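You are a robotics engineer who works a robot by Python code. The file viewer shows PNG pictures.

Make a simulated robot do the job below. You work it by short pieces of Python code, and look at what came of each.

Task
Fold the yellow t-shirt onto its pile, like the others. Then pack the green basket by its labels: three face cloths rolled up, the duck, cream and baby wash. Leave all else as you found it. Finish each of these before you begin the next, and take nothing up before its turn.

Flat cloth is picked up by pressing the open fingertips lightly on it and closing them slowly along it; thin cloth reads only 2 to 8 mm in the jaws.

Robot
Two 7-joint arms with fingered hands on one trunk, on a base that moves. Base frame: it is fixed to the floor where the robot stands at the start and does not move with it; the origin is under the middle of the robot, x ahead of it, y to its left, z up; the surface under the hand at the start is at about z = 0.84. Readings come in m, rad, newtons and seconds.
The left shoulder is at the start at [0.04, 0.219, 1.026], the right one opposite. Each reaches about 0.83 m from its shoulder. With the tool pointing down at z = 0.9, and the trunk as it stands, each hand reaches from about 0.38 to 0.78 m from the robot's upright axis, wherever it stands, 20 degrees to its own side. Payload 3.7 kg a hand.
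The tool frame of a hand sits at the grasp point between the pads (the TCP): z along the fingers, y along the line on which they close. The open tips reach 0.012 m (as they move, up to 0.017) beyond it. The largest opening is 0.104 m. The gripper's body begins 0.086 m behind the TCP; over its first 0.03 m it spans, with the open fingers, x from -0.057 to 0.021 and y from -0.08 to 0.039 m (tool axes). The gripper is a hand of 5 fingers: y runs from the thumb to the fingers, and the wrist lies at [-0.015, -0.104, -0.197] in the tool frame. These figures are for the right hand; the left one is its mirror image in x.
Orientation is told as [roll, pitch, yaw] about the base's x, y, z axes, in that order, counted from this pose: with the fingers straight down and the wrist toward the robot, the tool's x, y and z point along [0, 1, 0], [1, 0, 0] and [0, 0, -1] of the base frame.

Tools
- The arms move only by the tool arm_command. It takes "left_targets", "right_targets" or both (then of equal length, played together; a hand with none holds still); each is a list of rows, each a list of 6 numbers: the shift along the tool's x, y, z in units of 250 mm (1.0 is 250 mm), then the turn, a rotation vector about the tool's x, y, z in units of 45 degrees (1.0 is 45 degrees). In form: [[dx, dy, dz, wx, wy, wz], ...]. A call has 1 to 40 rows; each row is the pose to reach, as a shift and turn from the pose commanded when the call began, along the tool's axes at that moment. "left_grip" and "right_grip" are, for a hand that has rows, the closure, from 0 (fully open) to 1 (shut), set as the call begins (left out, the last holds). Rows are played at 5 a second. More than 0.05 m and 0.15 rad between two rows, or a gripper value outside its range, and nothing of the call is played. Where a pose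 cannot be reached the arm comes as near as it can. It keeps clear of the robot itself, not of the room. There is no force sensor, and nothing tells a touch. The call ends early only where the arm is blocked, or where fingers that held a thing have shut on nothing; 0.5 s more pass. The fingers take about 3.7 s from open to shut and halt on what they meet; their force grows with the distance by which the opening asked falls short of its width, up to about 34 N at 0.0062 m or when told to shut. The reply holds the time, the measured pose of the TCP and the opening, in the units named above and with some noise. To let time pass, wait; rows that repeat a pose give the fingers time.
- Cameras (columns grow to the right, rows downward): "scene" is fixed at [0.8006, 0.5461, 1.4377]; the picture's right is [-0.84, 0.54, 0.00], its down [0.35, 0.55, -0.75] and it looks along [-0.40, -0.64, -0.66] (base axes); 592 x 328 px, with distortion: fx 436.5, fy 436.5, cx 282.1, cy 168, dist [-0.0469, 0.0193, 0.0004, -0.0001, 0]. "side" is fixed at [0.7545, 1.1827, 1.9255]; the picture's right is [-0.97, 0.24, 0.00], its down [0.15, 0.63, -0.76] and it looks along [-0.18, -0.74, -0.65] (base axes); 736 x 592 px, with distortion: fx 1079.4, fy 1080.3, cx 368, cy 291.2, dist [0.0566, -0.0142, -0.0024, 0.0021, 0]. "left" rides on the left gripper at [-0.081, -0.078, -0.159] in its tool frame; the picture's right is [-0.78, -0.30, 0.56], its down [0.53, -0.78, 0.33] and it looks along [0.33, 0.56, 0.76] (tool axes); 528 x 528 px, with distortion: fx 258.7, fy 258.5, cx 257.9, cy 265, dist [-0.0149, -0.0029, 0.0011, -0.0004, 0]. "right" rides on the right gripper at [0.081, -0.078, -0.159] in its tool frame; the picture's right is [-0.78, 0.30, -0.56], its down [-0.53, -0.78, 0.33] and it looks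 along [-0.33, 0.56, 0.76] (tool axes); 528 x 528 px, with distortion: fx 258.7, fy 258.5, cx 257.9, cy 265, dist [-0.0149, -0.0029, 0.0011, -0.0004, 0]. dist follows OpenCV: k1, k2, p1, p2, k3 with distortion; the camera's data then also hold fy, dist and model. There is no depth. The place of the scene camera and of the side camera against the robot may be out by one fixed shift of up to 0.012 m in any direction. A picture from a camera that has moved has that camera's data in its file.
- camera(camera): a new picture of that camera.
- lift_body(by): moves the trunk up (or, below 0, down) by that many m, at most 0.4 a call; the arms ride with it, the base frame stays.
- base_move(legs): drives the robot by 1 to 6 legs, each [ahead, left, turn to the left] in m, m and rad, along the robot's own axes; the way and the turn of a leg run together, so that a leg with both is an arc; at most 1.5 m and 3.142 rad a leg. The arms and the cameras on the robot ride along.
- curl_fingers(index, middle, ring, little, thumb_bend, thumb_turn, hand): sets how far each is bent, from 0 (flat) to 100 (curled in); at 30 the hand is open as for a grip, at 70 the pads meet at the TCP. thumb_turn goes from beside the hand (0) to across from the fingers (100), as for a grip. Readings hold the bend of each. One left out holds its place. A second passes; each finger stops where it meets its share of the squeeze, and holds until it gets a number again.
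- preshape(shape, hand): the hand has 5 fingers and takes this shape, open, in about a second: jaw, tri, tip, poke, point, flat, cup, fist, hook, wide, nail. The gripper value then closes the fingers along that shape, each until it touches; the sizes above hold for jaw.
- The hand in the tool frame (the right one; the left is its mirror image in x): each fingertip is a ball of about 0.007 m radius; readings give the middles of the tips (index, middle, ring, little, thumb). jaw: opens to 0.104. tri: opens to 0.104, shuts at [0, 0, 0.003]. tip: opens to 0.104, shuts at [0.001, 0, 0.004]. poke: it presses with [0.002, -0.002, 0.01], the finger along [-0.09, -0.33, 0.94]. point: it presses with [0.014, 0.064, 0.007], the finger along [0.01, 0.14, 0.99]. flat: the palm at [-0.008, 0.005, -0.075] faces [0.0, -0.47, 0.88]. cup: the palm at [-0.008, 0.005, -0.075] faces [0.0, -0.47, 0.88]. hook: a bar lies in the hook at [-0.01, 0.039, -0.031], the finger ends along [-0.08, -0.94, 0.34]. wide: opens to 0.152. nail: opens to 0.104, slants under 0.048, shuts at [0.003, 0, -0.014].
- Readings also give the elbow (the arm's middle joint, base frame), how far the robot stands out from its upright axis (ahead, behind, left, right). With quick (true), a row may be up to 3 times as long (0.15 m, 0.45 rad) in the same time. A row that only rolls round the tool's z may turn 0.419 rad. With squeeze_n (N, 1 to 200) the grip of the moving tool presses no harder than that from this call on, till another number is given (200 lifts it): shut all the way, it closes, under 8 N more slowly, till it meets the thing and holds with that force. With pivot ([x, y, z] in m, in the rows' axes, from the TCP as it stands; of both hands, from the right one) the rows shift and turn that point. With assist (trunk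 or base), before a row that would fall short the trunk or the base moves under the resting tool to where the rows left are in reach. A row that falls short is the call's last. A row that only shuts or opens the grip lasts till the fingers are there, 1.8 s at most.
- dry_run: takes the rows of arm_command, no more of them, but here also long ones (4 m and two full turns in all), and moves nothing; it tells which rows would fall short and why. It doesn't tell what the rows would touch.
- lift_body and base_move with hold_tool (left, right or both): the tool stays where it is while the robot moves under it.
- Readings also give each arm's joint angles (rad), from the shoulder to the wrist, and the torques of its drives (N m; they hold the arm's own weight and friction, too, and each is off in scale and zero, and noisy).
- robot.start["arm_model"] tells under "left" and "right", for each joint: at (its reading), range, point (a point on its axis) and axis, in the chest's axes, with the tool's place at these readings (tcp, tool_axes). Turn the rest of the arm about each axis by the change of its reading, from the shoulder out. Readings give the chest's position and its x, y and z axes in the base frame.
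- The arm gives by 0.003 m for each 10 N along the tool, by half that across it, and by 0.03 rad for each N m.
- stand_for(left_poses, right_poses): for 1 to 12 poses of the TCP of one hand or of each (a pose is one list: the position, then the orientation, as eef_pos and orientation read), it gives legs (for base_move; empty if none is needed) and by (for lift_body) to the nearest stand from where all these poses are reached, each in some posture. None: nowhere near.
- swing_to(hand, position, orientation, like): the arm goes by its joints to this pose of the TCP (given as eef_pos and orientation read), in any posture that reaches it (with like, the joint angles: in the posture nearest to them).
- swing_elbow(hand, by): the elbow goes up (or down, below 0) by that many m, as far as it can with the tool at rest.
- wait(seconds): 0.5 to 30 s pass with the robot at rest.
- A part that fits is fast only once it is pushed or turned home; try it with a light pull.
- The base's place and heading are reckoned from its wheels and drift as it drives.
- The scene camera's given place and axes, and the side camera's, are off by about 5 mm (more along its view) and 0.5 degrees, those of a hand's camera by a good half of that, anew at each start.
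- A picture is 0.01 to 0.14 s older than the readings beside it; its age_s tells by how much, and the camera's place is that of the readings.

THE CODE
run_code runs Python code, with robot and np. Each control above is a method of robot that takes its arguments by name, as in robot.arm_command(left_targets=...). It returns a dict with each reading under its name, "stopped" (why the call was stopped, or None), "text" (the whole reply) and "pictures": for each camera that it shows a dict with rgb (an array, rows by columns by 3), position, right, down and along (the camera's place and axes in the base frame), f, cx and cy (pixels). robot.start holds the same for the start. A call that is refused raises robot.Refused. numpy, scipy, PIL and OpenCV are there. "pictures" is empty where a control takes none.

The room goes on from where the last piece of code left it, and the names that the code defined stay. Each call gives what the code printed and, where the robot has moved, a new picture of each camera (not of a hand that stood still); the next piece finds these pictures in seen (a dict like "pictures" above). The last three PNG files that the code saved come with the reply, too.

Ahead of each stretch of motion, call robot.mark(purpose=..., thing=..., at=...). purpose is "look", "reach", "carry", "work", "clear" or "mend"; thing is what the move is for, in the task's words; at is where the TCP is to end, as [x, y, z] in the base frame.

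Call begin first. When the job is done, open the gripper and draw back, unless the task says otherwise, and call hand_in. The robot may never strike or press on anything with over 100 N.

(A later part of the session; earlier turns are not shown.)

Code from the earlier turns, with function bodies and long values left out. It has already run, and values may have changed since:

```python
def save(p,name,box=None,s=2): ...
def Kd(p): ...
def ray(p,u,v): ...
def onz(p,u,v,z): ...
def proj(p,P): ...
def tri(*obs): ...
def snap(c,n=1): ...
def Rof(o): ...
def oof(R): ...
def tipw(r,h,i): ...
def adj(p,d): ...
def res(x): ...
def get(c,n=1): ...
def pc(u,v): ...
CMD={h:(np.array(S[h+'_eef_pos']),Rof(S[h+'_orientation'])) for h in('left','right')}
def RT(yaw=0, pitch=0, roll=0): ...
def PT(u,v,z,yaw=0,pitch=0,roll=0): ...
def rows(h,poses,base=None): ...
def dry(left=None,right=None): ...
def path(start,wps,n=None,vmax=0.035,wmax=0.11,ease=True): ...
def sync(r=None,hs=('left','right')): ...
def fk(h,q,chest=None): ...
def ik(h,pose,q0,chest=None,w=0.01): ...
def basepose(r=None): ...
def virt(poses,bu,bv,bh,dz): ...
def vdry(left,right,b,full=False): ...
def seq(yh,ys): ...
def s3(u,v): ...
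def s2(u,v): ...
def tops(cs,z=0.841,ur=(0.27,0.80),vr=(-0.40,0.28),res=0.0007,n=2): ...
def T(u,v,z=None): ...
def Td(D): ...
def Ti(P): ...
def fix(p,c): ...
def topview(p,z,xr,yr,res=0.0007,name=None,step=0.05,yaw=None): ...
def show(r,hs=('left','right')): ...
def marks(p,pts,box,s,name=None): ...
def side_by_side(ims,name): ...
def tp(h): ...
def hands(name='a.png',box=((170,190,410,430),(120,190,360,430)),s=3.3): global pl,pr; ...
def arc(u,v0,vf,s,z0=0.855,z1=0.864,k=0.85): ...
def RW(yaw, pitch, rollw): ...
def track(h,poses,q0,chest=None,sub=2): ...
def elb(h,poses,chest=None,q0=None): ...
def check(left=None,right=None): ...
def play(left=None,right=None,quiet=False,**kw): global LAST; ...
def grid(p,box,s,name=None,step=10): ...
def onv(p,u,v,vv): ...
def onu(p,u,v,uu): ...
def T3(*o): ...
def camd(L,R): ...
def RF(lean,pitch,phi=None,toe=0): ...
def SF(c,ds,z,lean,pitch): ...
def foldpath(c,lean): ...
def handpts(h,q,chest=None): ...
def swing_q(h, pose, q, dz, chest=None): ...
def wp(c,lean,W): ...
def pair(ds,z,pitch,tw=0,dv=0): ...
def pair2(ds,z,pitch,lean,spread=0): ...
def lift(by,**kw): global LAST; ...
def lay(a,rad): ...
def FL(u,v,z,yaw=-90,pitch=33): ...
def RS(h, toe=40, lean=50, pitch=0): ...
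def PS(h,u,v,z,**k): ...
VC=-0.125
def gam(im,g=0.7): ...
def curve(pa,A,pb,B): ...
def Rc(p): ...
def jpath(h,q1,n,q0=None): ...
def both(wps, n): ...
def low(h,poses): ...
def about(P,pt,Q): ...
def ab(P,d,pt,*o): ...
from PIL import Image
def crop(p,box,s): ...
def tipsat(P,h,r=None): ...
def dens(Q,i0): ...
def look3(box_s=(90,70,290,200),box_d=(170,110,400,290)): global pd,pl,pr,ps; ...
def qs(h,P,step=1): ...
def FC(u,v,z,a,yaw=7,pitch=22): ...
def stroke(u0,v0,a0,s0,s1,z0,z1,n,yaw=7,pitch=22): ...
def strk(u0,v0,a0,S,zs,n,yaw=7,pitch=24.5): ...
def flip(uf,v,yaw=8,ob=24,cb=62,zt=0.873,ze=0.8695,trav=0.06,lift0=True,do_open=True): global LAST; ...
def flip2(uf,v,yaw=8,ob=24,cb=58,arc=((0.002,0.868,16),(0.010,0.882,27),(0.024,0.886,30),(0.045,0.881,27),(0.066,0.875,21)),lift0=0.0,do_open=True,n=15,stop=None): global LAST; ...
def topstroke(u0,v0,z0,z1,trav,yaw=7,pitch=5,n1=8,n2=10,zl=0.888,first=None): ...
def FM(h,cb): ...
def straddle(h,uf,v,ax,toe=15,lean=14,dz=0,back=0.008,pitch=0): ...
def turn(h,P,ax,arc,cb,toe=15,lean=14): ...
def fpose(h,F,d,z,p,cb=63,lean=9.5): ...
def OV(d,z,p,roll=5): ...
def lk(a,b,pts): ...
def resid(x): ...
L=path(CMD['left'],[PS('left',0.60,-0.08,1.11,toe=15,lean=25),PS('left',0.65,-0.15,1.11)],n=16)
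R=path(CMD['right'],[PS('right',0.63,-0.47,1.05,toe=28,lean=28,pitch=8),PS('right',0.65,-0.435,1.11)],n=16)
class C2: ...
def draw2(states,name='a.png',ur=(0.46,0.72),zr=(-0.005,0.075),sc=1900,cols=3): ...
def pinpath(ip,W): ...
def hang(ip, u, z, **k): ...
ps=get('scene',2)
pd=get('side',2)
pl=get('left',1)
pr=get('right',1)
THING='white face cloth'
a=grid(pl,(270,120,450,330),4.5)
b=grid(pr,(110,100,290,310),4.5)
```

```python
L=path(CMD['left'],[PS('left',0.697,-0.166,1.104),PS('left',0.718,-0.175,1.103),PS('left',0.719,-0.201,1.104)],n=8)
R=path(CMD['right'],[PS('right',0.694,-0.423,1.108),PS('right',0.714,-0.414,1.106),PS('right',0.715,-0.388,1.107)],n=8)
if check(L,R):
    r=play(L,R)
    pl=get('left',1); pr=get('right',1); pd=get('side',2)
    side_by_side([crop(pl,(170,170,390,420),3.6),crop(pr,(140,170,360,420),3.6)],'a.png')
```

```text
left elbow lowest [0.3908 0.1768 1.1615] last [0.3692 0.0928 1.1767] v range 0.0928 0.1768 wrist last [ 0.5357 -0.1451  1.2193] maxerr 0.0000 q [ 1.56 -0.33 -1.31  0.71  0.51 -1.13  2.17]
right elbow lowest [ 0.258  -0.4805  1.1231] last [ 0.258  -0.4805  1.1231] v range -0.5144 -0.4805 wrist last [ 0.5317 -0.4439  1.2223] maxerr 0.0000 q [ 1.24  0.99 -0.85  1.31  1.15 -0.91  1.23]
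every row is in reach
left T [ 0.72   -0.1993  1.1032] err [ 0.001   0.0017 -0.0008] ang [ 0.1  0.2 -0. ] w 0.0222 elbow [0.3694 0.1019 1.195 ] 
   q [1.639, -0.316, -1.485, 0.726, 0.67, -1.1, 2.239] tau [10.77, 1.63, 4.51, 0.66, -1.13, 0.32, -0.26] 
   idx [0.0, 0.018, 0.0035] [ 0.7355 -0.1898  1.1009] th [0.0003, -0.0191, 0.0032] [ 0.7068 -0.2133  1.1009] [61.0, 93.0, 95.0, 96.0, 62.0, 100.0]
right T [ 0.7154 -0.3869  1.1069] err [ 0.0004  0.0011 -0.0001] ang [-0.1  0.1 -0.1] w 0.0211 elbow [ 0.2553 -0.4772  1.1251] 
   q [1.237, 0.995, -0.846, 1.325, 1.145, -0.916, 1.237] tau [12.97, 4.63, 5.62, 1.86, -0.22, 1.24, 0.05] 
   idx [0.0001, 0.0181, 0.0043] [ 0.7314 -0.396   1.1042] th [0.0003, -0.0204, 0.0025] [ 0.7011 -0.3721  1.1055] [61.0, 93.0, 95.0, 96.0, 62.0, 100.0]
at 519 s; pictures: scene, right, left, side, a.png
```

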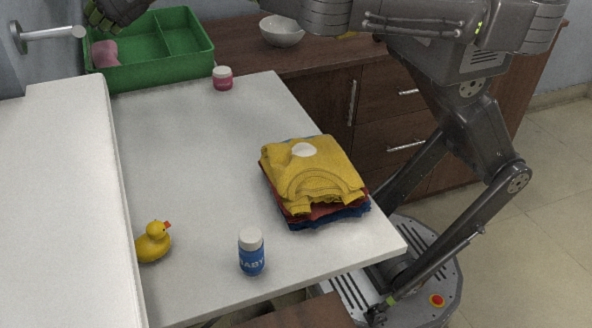

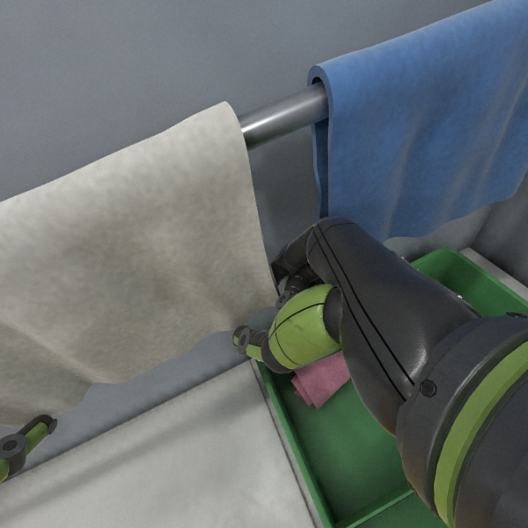

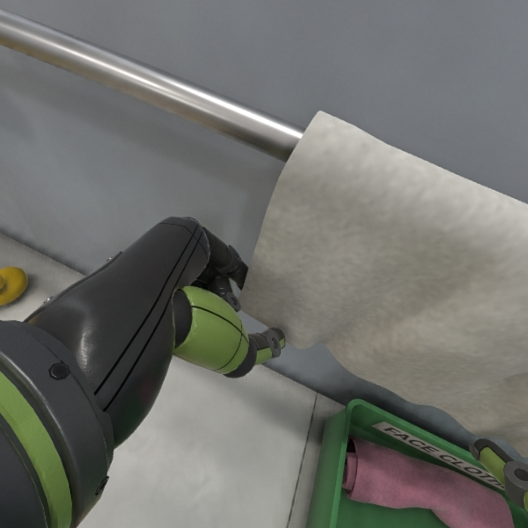

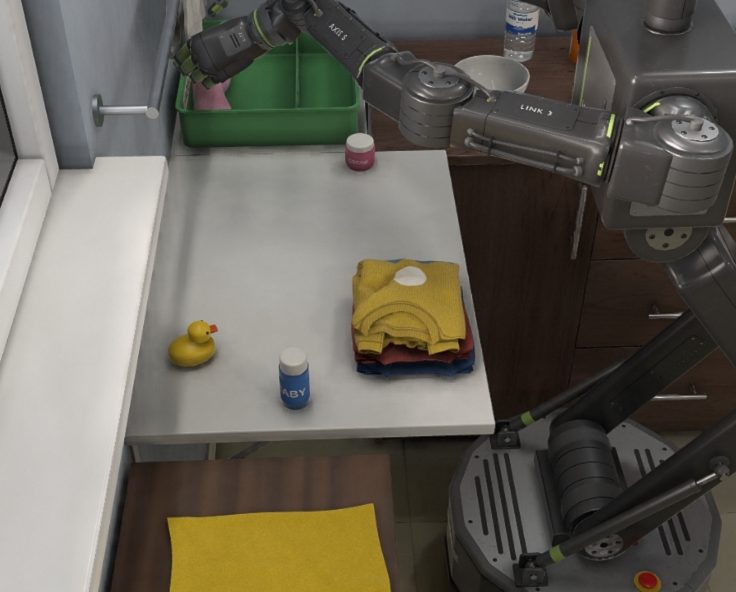

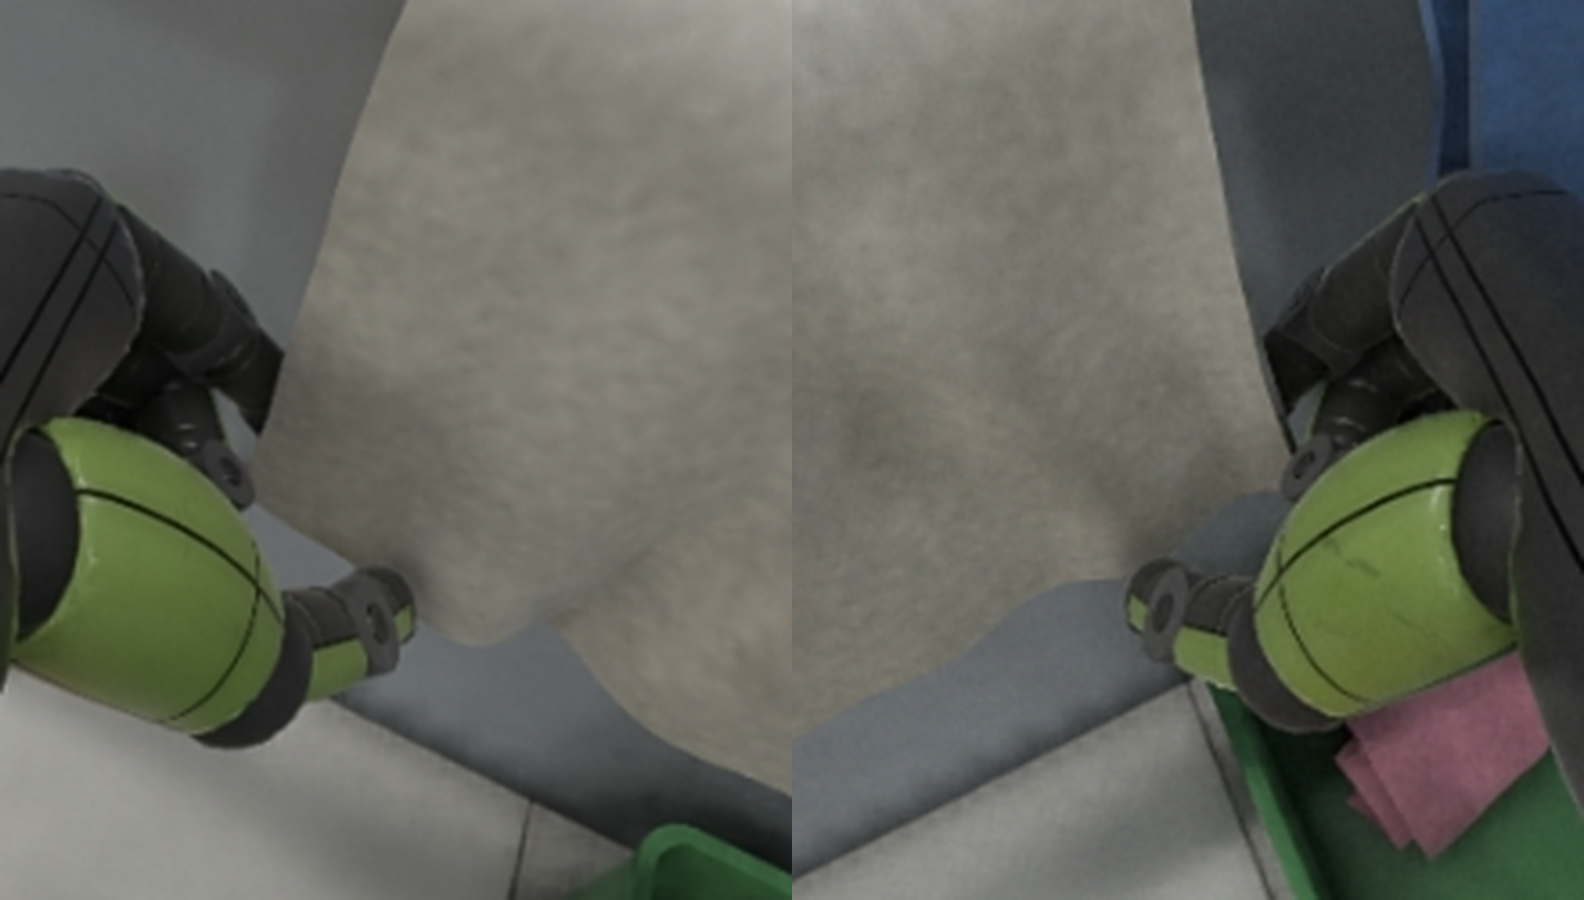

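```python
pr=get('right',4); pl=get('left',4)
def gam(im,g=0.6):
    a=np.asarray(im).astype(float)/255; return Image.fromarray((a**g*255).astype(np.uint8))
side_by_side([gam(crop(pl,(220,220,290,330),9)),gam(crop(pr,(240,220,310,330),9))],'a.png')
pd=get('side',4); gam(crop(pd,(150,0,260,100),9),0.8).save('b.png')
```

```text
at 519 s; pictures: a.png, b.png
```

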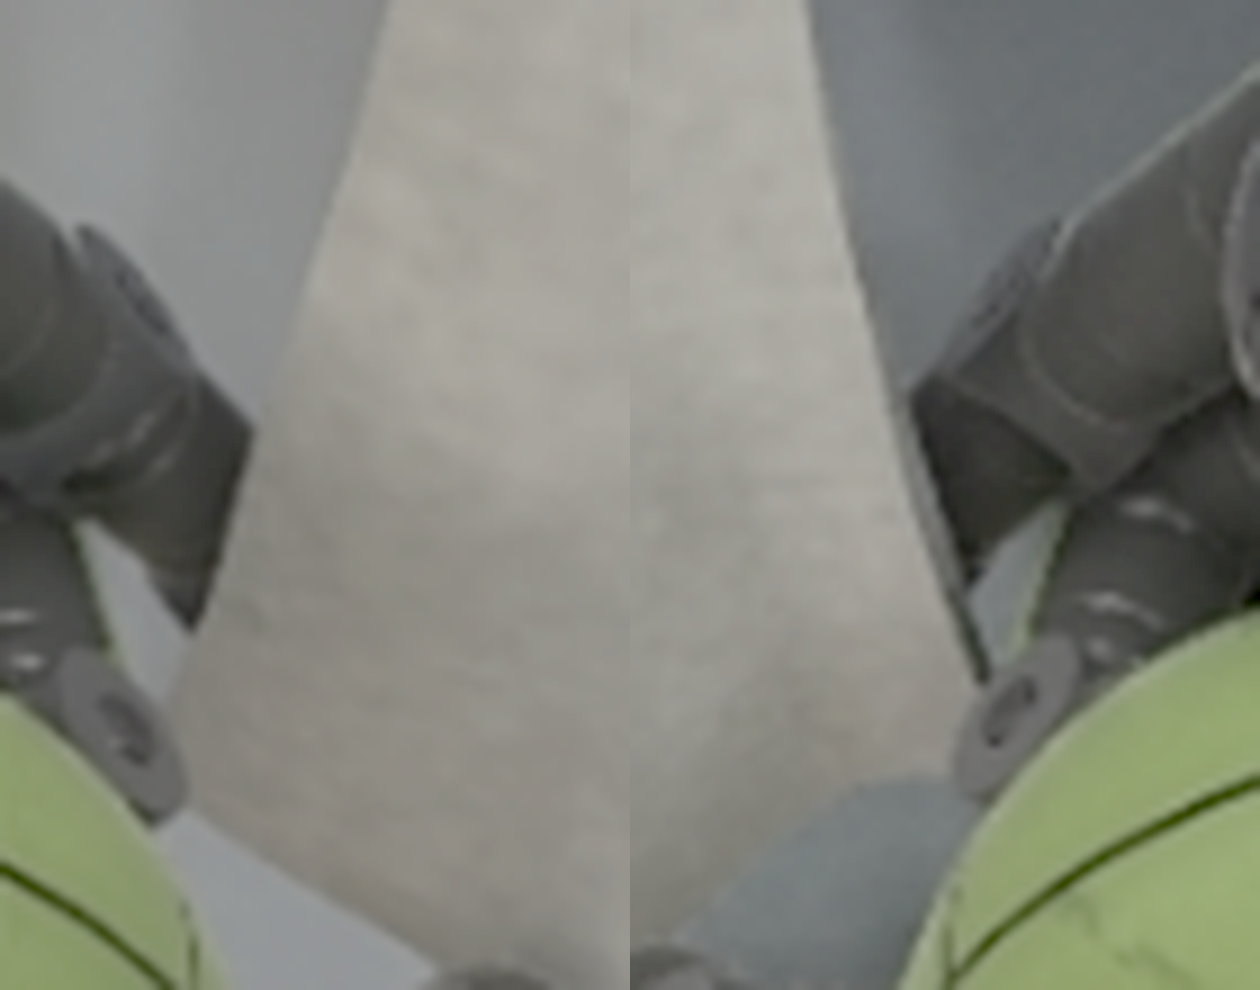

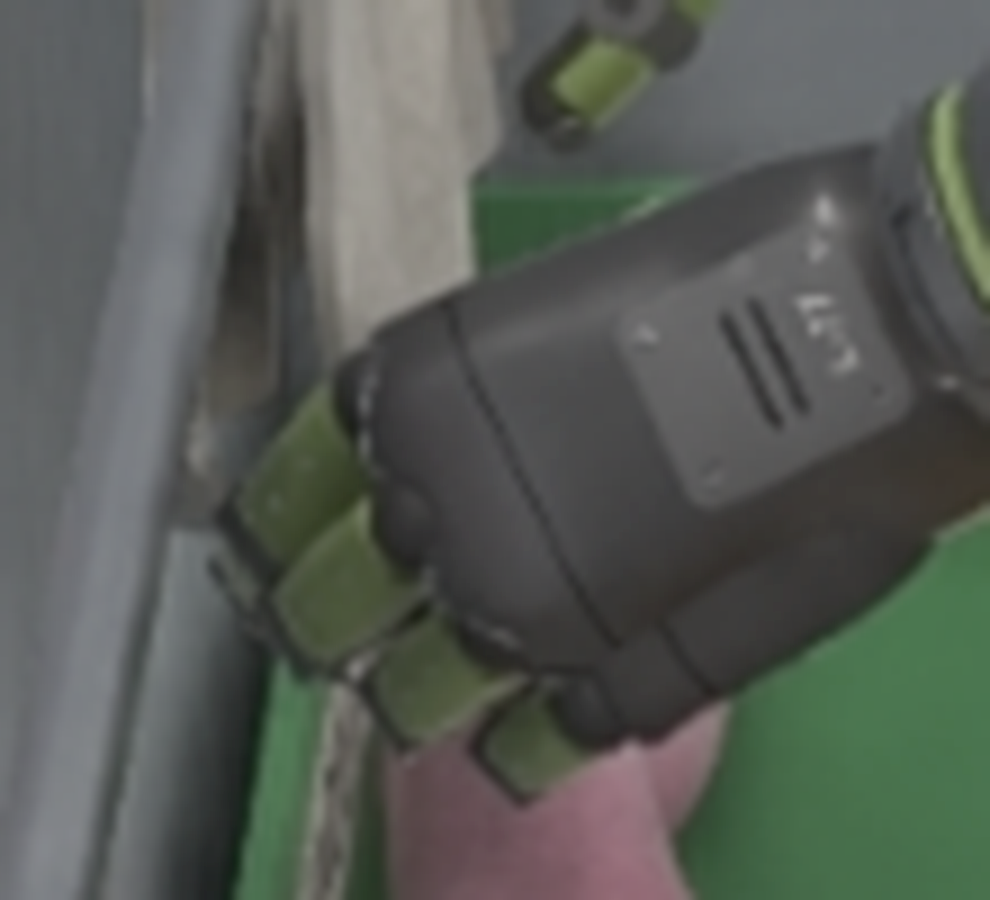

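```python
L=path(CMD['left'],[PS('left',0.703,-0.203,1.110),PS('left',0.696,-0.204,1.131)],n=5)
R=path(CMD['right'],[PS('right',0.699,-0.388,1.113),PS('right',0.692,-0.387,1.134)],n=5)
r=play(L,R)
pl=get('left',1); pr=get('right',1); pd=get('side',2)
side_by_side([crop(pl,(170,170,390,420),3.6),crop(pr,(140,170,360,420),3.6)],'a.png')
```

```text
left T [ 0.6967 -0.2034  1.1305] err [ 0.0007  0.0006 -0.0005] ang [ 0.1  0.2 -0. ] w 0.0222 elbow [0.3714 0.1115 1.208 ] 
   q [1.681, -0.283, -1.449, 0.853, 0.674, -1.206, 2.264] tau [10.91, 0.91, 5.43, 0.0, -1.06, 0.41, -0.31] 
   idx [0.0, 0.018, 0.0035] [ 0.7122 -0.1939  1.1282] th [0.0003, -0.0191, 0.0032] [ 0.6836 -0.2174  1.1282] [61.0, 93.0, 95.0, 96.0, 62.0, 100.0]
right T [ 0.6921 -0.3858  1.1341] err [0.0001 0.0012 0.0001] ang [-0.1  0.1 -0.1] w 0.0211 elbow [ 0.2421 -0.4878  1.1332] 
   q [1.253, 1.052, -0.82, 1.422, 1.154, -0.986, 1.281] tau [13.27, 4.64, 5.74, 1.52, -0.06, 1.05, 0.05] 
   idx [0.0001, 0.0181, 0.0043] [ 0.7081 -0.3949  1.1314] th [0.0003, -0.0204, 0.0025] [ 0.6779 -0.371   1.1327] [61.0, 93.0, 95.0, 96.0, 62.0, 100.0]
at 520 s; pictures: scene, right, left, side, a.png
```

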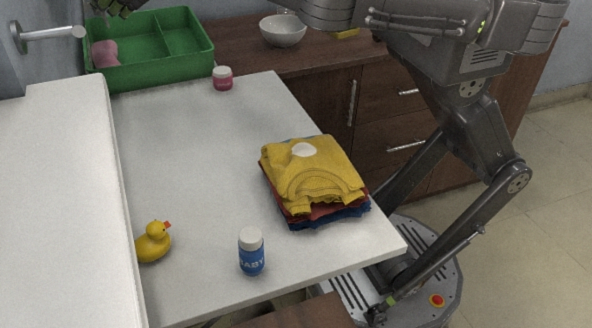

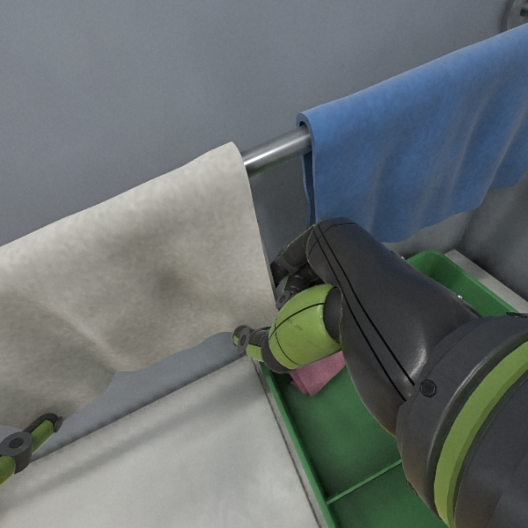

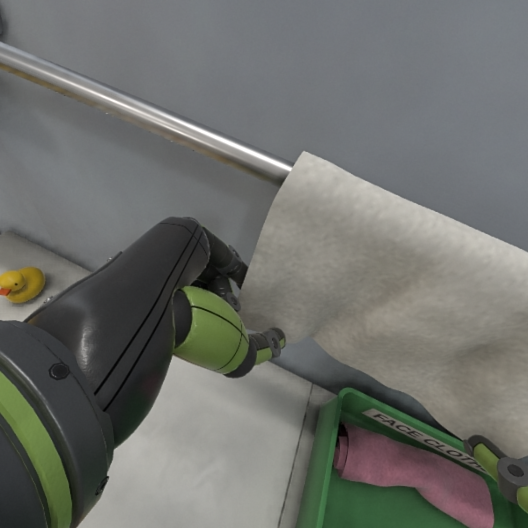

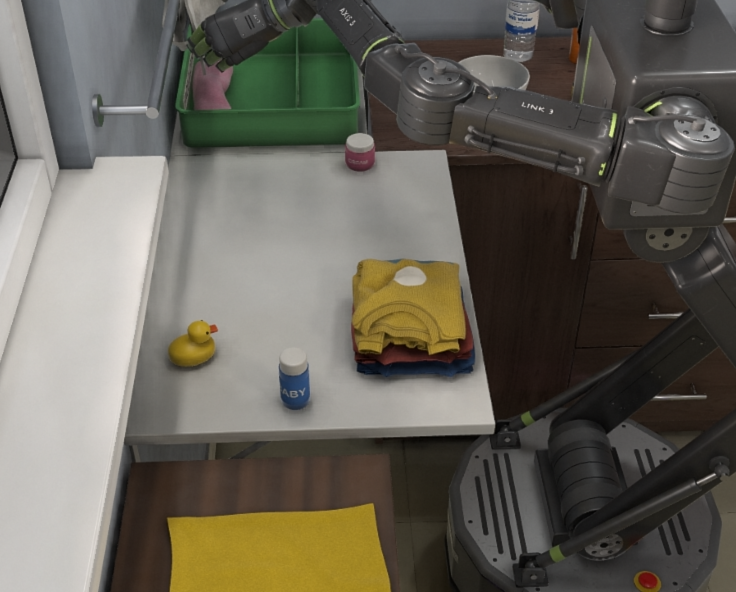

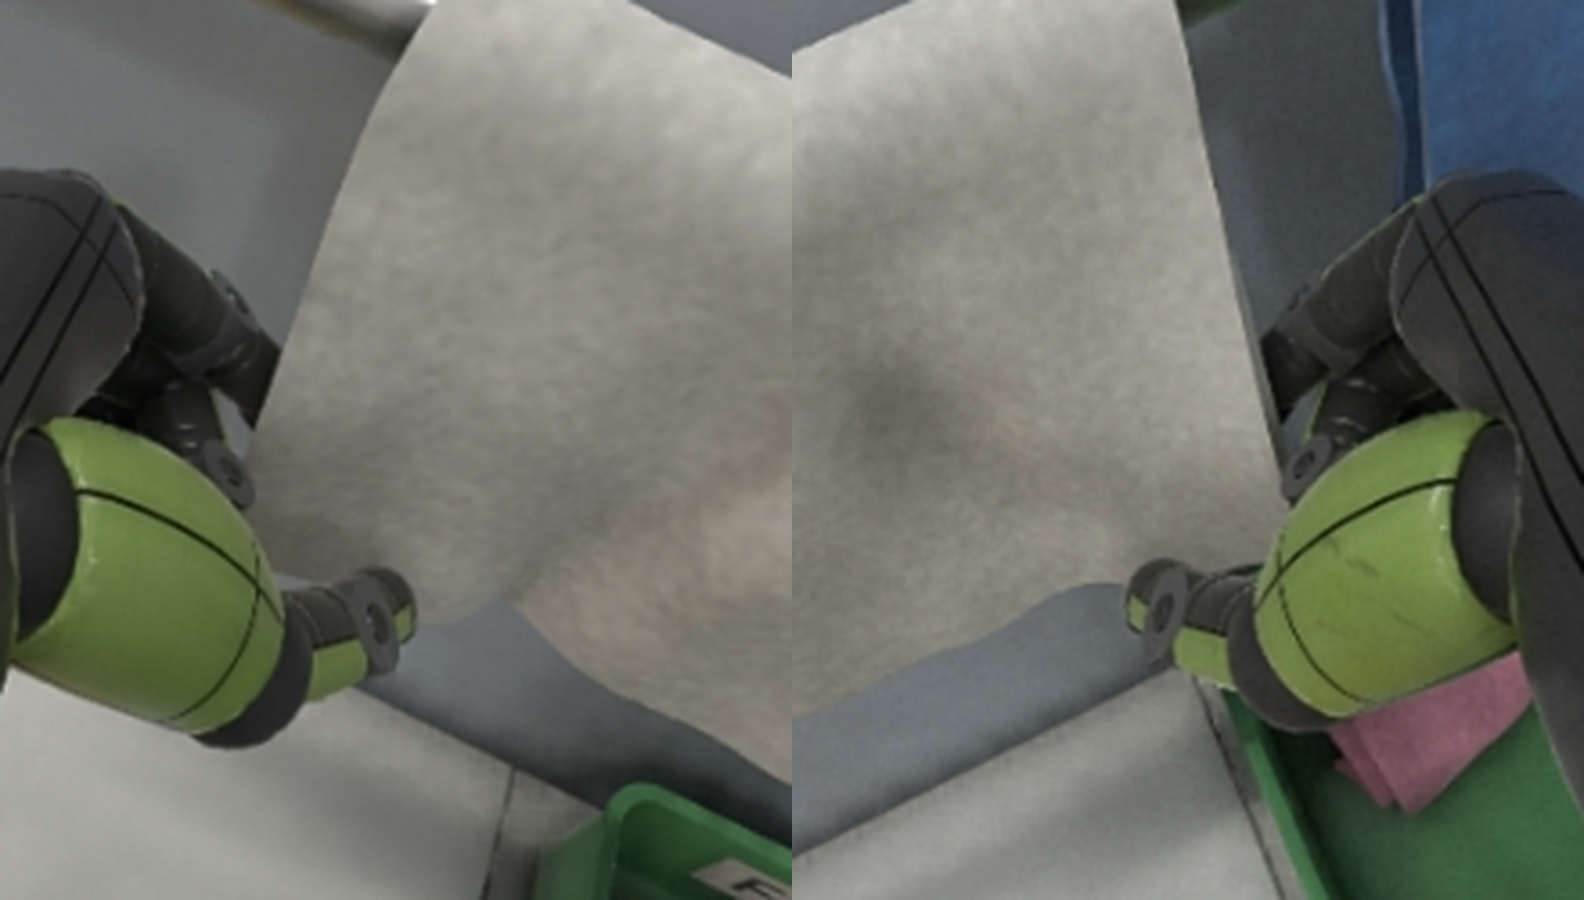

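```python
for uu in (0.69,0.70,0.71): print(uu,onu(pl,230,327,uu),onu(pl,248,329,uu),onu(pl,290,343,uu),'|',onu(pr,283,326,uu),onu(pr,225,331,uu))
side_by_side([gam(crop(pl,(380,380,528,528),5)),gam(crop(pr,(0,330,148,478),5))],'a.png')
print(proj(pl,T(0.697,-0.387,1.097)),proj(pr,T(0.70,-0.203,1.094)))
```

```text
0.69 [ 0.69   -0.1844  1.1031] [ 0.69   -0.1982  1.1134] [ 0.69   -0.2303  1.1226] | [ 0.69   -0.4016  1.093 ] [ 0.69   -0.3588  1.1275]
0.7 [ 0.7    -0.1829  1.0833] [ 0.7    -0.198   1.0946] [ 0.7    -0.2335  1.1048] | [ 0.7    -0.4028  1.0736] [ 0.7    -0.356   1.1114]
0.71 [ 0.71   -0.1813  1.0634] [ 0.71   -0.1979  1.0758] [ 0.71   -0.2367  1.0869] | [ 0.71   -0.4041  1.0542] [ 0.71   -0.3533  1.0952]
[[462.02833897 436.16502841]] [[ 67.37805427 420.67357227]]
at 520 s; pictures: a.png
```

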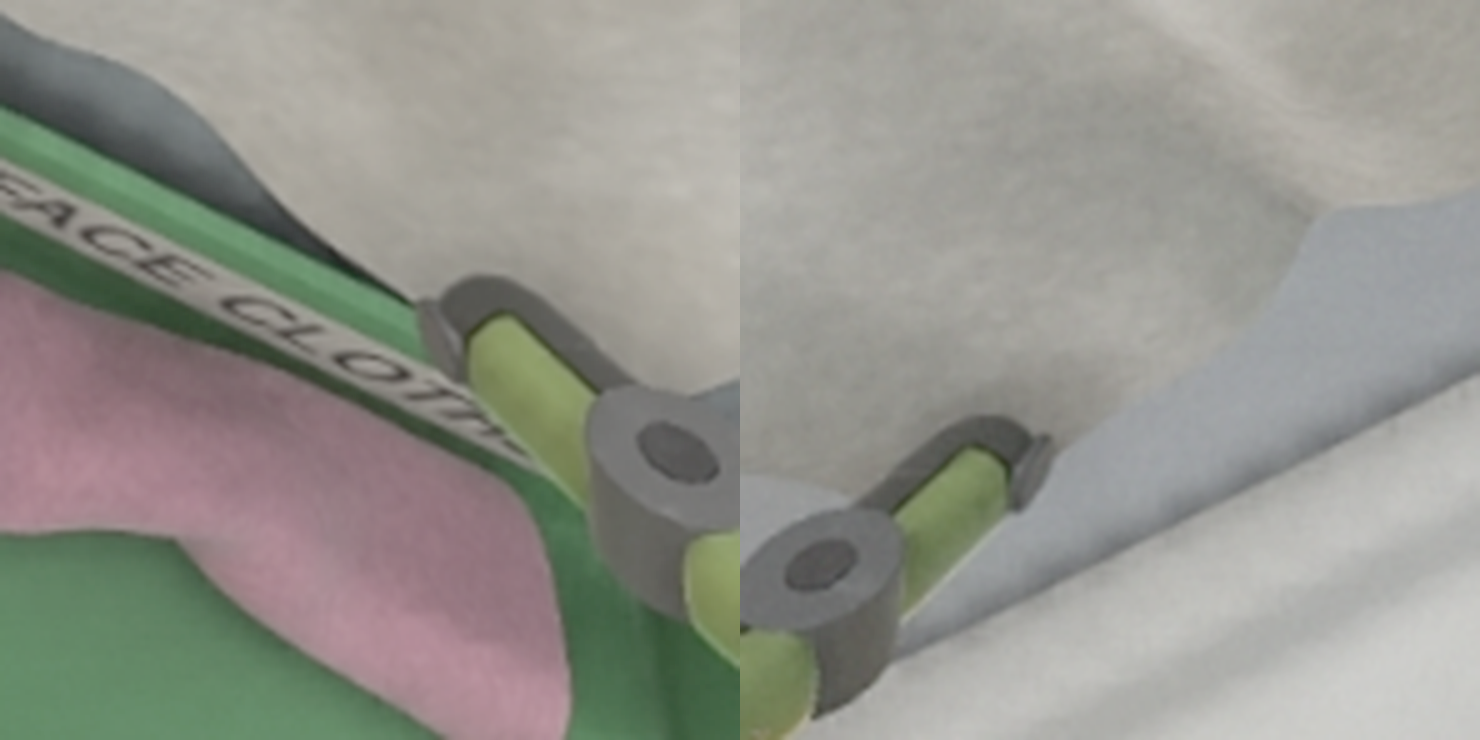

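```python
L=[PS('left',0.697,-0.204,1.135)]*6
R=[PS('right',0.693,-0.387,1.137)]*6
r=play(L,R,left_grip=1,right_grip=1)
pl=get('left',1); pr=get('right',1); pd=get('side',2)
side_by_side([crop(pl,(170,170,390,420),3.6),crop(pr,(140,170,360,420),3.6)],'a.png')
```

```text
left T [ 0.697  -0.2022  1.1347] err [ 0.      0.0018 -0.0003] ang [ 0.1  0.2 -0. ] w 0.0 elbow [0.3714 0.1116 1.2101] 
   q [1.686, -0.283, -1.443, 0.852, 0.677, -1.21, 2.257] tau [11.06, 1.14, 5.35, 0.07, -1.11, 0.36, -0.33] 
   idx [-0.0008, 0.0085, 0.0049] [ 0.7063 -0.2001  1.1321] th [0.0002, -0.0035, 0.0037] [ 0.6961 -0.2066  1.1322] [65.0, 99.0, 100.0, 100.0, 70.0, 100.0]
right T [ 0.6927 -0.3858  1.137 ] err [-0.0003  0.0012  0.    ] ang [ 0.  -0.  -0.2] w 0.0 elbow [ 0.243  -0.4868  1.134 ] 
   q [1.262, 1.049, -0.819, 1.417, 1.154, -0.993, 1.279] tau [12.69, 3.94, 5.88, 1.38, -0.15, 1.13, 0.02] 
   idx [0.0008, 0.0072, 0.0056] [ 0.7013 -0.3867  1.134 ] th [0.0001, -0.007, 0.0036] [ 0.6892 -0.3791  1.1348] [66.0, 100.0, 100.0, 100.0, 70.0, 100.0]
at 522 s; pictures: scene, right, left, side, a.png
```

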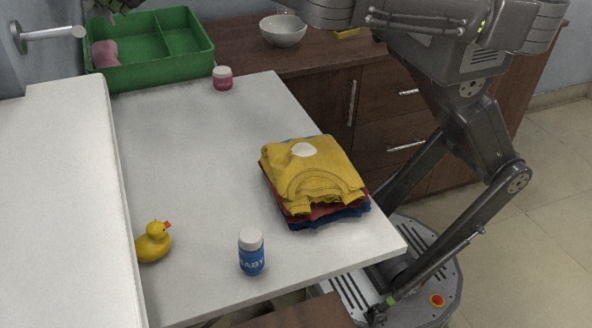

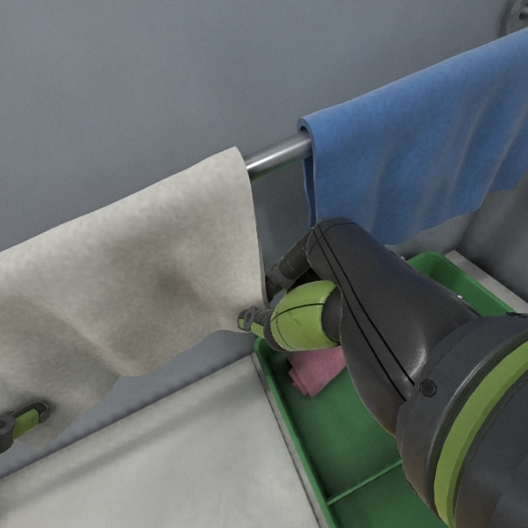

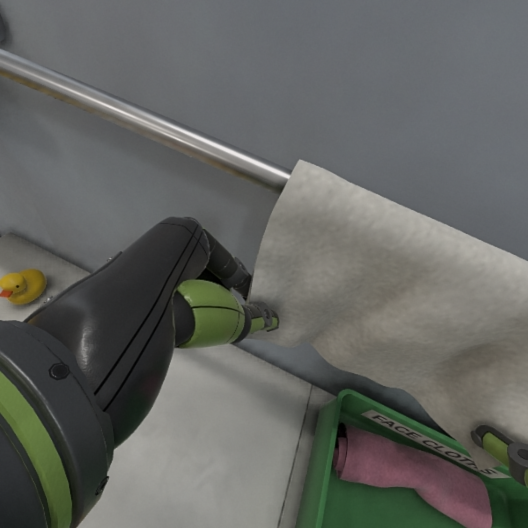

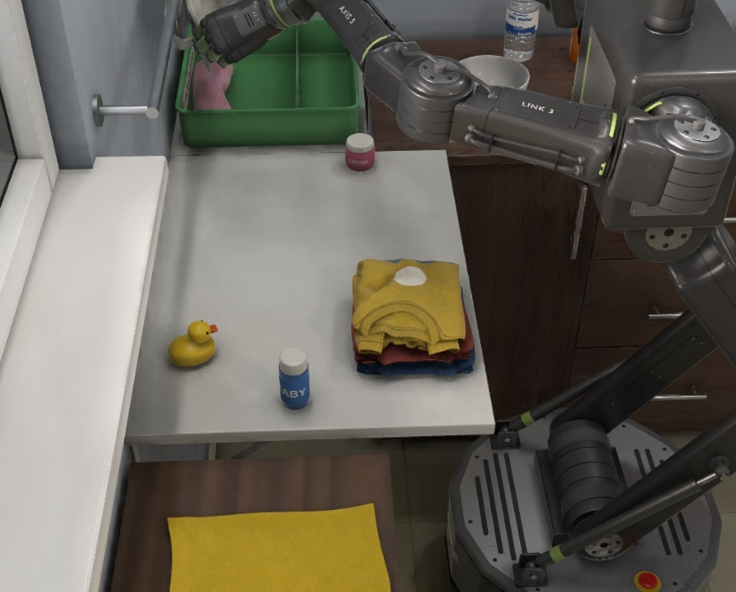

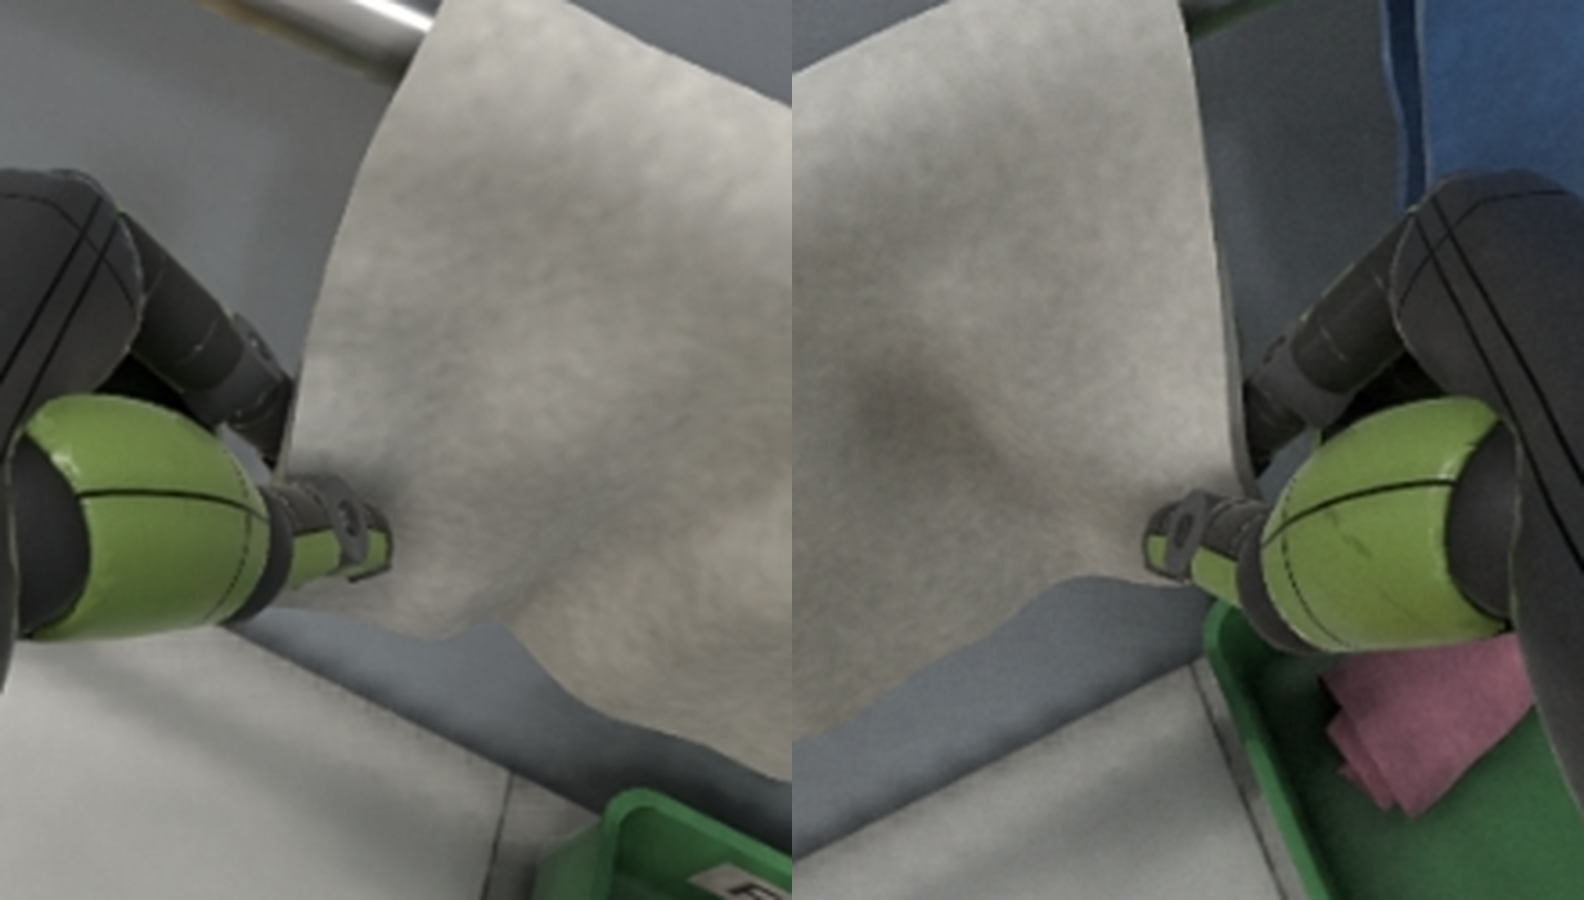

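```python
vc=-0.295
L,R=both([(0.655,vc,1.172,0.095,0,50,40),(0.60,vc,1.245,0.097,0,50,40),(0.55,vc+0.005,1.315,0.098,0,50,40),(0.495,vc+0.02,1.32,0.098,0,50,40),(0.465,-0.20,1.24,0.098,0,50,40),(0.46,VC,1.13,0.099,0,50,40)],n=24)
print(camd(L,R).min()); check(L,R)
```

```text
0.19
left elbow lowest [0.38   0.3016 1.205 ] last [0.38   0.3016 1.205 ] v range 0.1156 0.3016 wrist last [0.2767 0.0299 1.2453] maxerr 0.0000 q [ 1.66  0.34 -1.35  2.32  0.76 -1.92  2.74]
right elbow lowest [ 0.2371 -0.4967  1.1361] last [ 0.1543 -0.5325  1.1592] v range -0.5377 -0.4967 wrist last [ 0.2838 -0.2845  1.2475] maxerr 0.0120 q [ 1.24  1.38 -0.85  2.51  0.97 -1.33  2.18]
right hand would fall short: row 24, 25 (row 24: joint 4 at its end (1 is at the shoulder); short by 0.017 m and 0.0 rad; the last pose is in reach with the trunk moved by -0.05 m; with assist the robot looks for a place from which the rows are in reach)
at 522 s; pictures: scene, side
```

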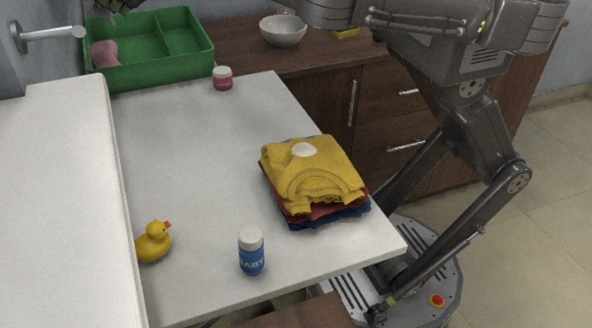

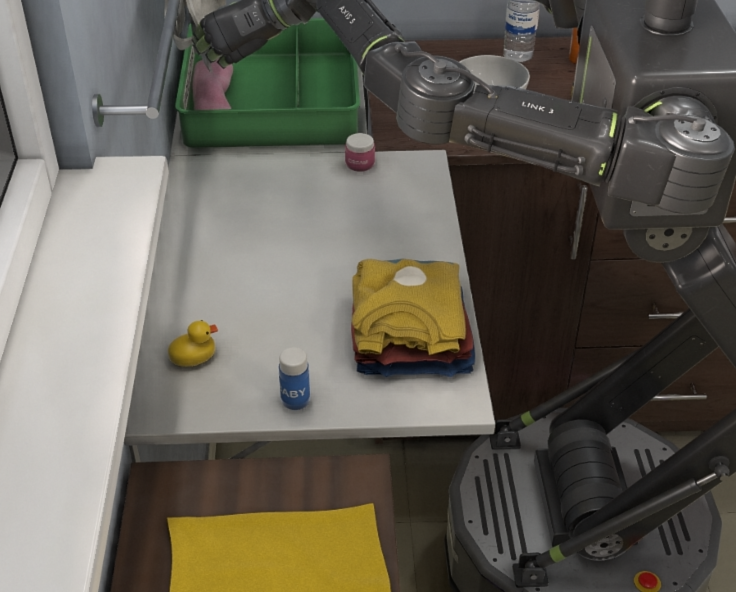

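```python
L,R=both([(0.655,vc,1.172,0.095,0,50,40),(0.60,vc,1.245,0.097,0,50,40),(0.55,vc+0.005,1.315,0.098,0,50,40),(0.50,vc+0.02,1.32,0.098,0,50,40),(0.49,-0.20,1.24,0.098,0,50,40),(0.495,VC,1.13,0.099,0,50,40)],n=24)
if check(L,R):
    robot.mark(purpose='carry',thing=THING,at=list(map(float,T(0.495,VC,1.13))))
    r=play(L,R)
    look3((90,0,330,190),(150,0,440,290))
```

```text
left elbow lowest [0.3772 0.3124 1.2001] last [0.3772 0.3124 1.2001] v range 0.1154 0.3124 wrist last [0.3117 0.0299 1.2453] maxerr 0.0000 q [ 1.64  0.37 -1.36  2.22  0.72 -1.81  2.65]
right elbow lowest [ 0.2372 -0.4966  1.136 ] last [ 0.1808 -0.524   1.1484] v range -0.5324 -0.4966 wrist last [ 0.3116 -0.2799  1.2453] maxerr 0.0000 q [ 1.23  1.28 -0.86  2.43  0.92 -1.33  2.12]
every row is in reach
left T [ 0.4951 -0.0245  1.1305] err [0.0001 0.0015 0.0005] ang [ 0.3  0.  -0. ] w 0.0 elbow [0.3555 0.3204 1.2789] 
   q [1.932, 0.389, -1.623, 2.213, 0.874, -1.613, 2.847] tau [7.5, 1.3, 6.66, -2.12, -1.36, -0.08, -0.36] 
   idx [-0.0008, 0.0085, 0.0049] [ 0.5044 -0.0223  1.128 ] th [0.0002, -0.0035, 0.0037] [ 0.4942 -0.0288  1.1279] [65.0, 100.0, 100.0, 100.0, 70.0, 100.0]
right T [ 0.4948 -0.2225  1.1302] err [-0.0002  0.0015  0.0002] ang [ 0.1  0.1 -0. ] w 0.0 elbow [ 0.1762 -0.5203  1.1519] 
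   q [1.234, 1.293, -0.867, 2.426, 0.929, -1.318, 2.117] tau [7.3, 3.93, 4.58, -1.22, -0.84, 0.6, 0.03] 
   idx [0.0008, 0.0072, 0.0056] [ 0.5034 -0.2235  1.1272] th [0.0002, -0.0055, 0.0037] [ 0.4925 -0.2167  1.128 ] [66.0, 100.0, 100.0, 100.0, 70.0, 100.0]
at 531 s; pictures: scene, right, left, side, h.png, s.png
```

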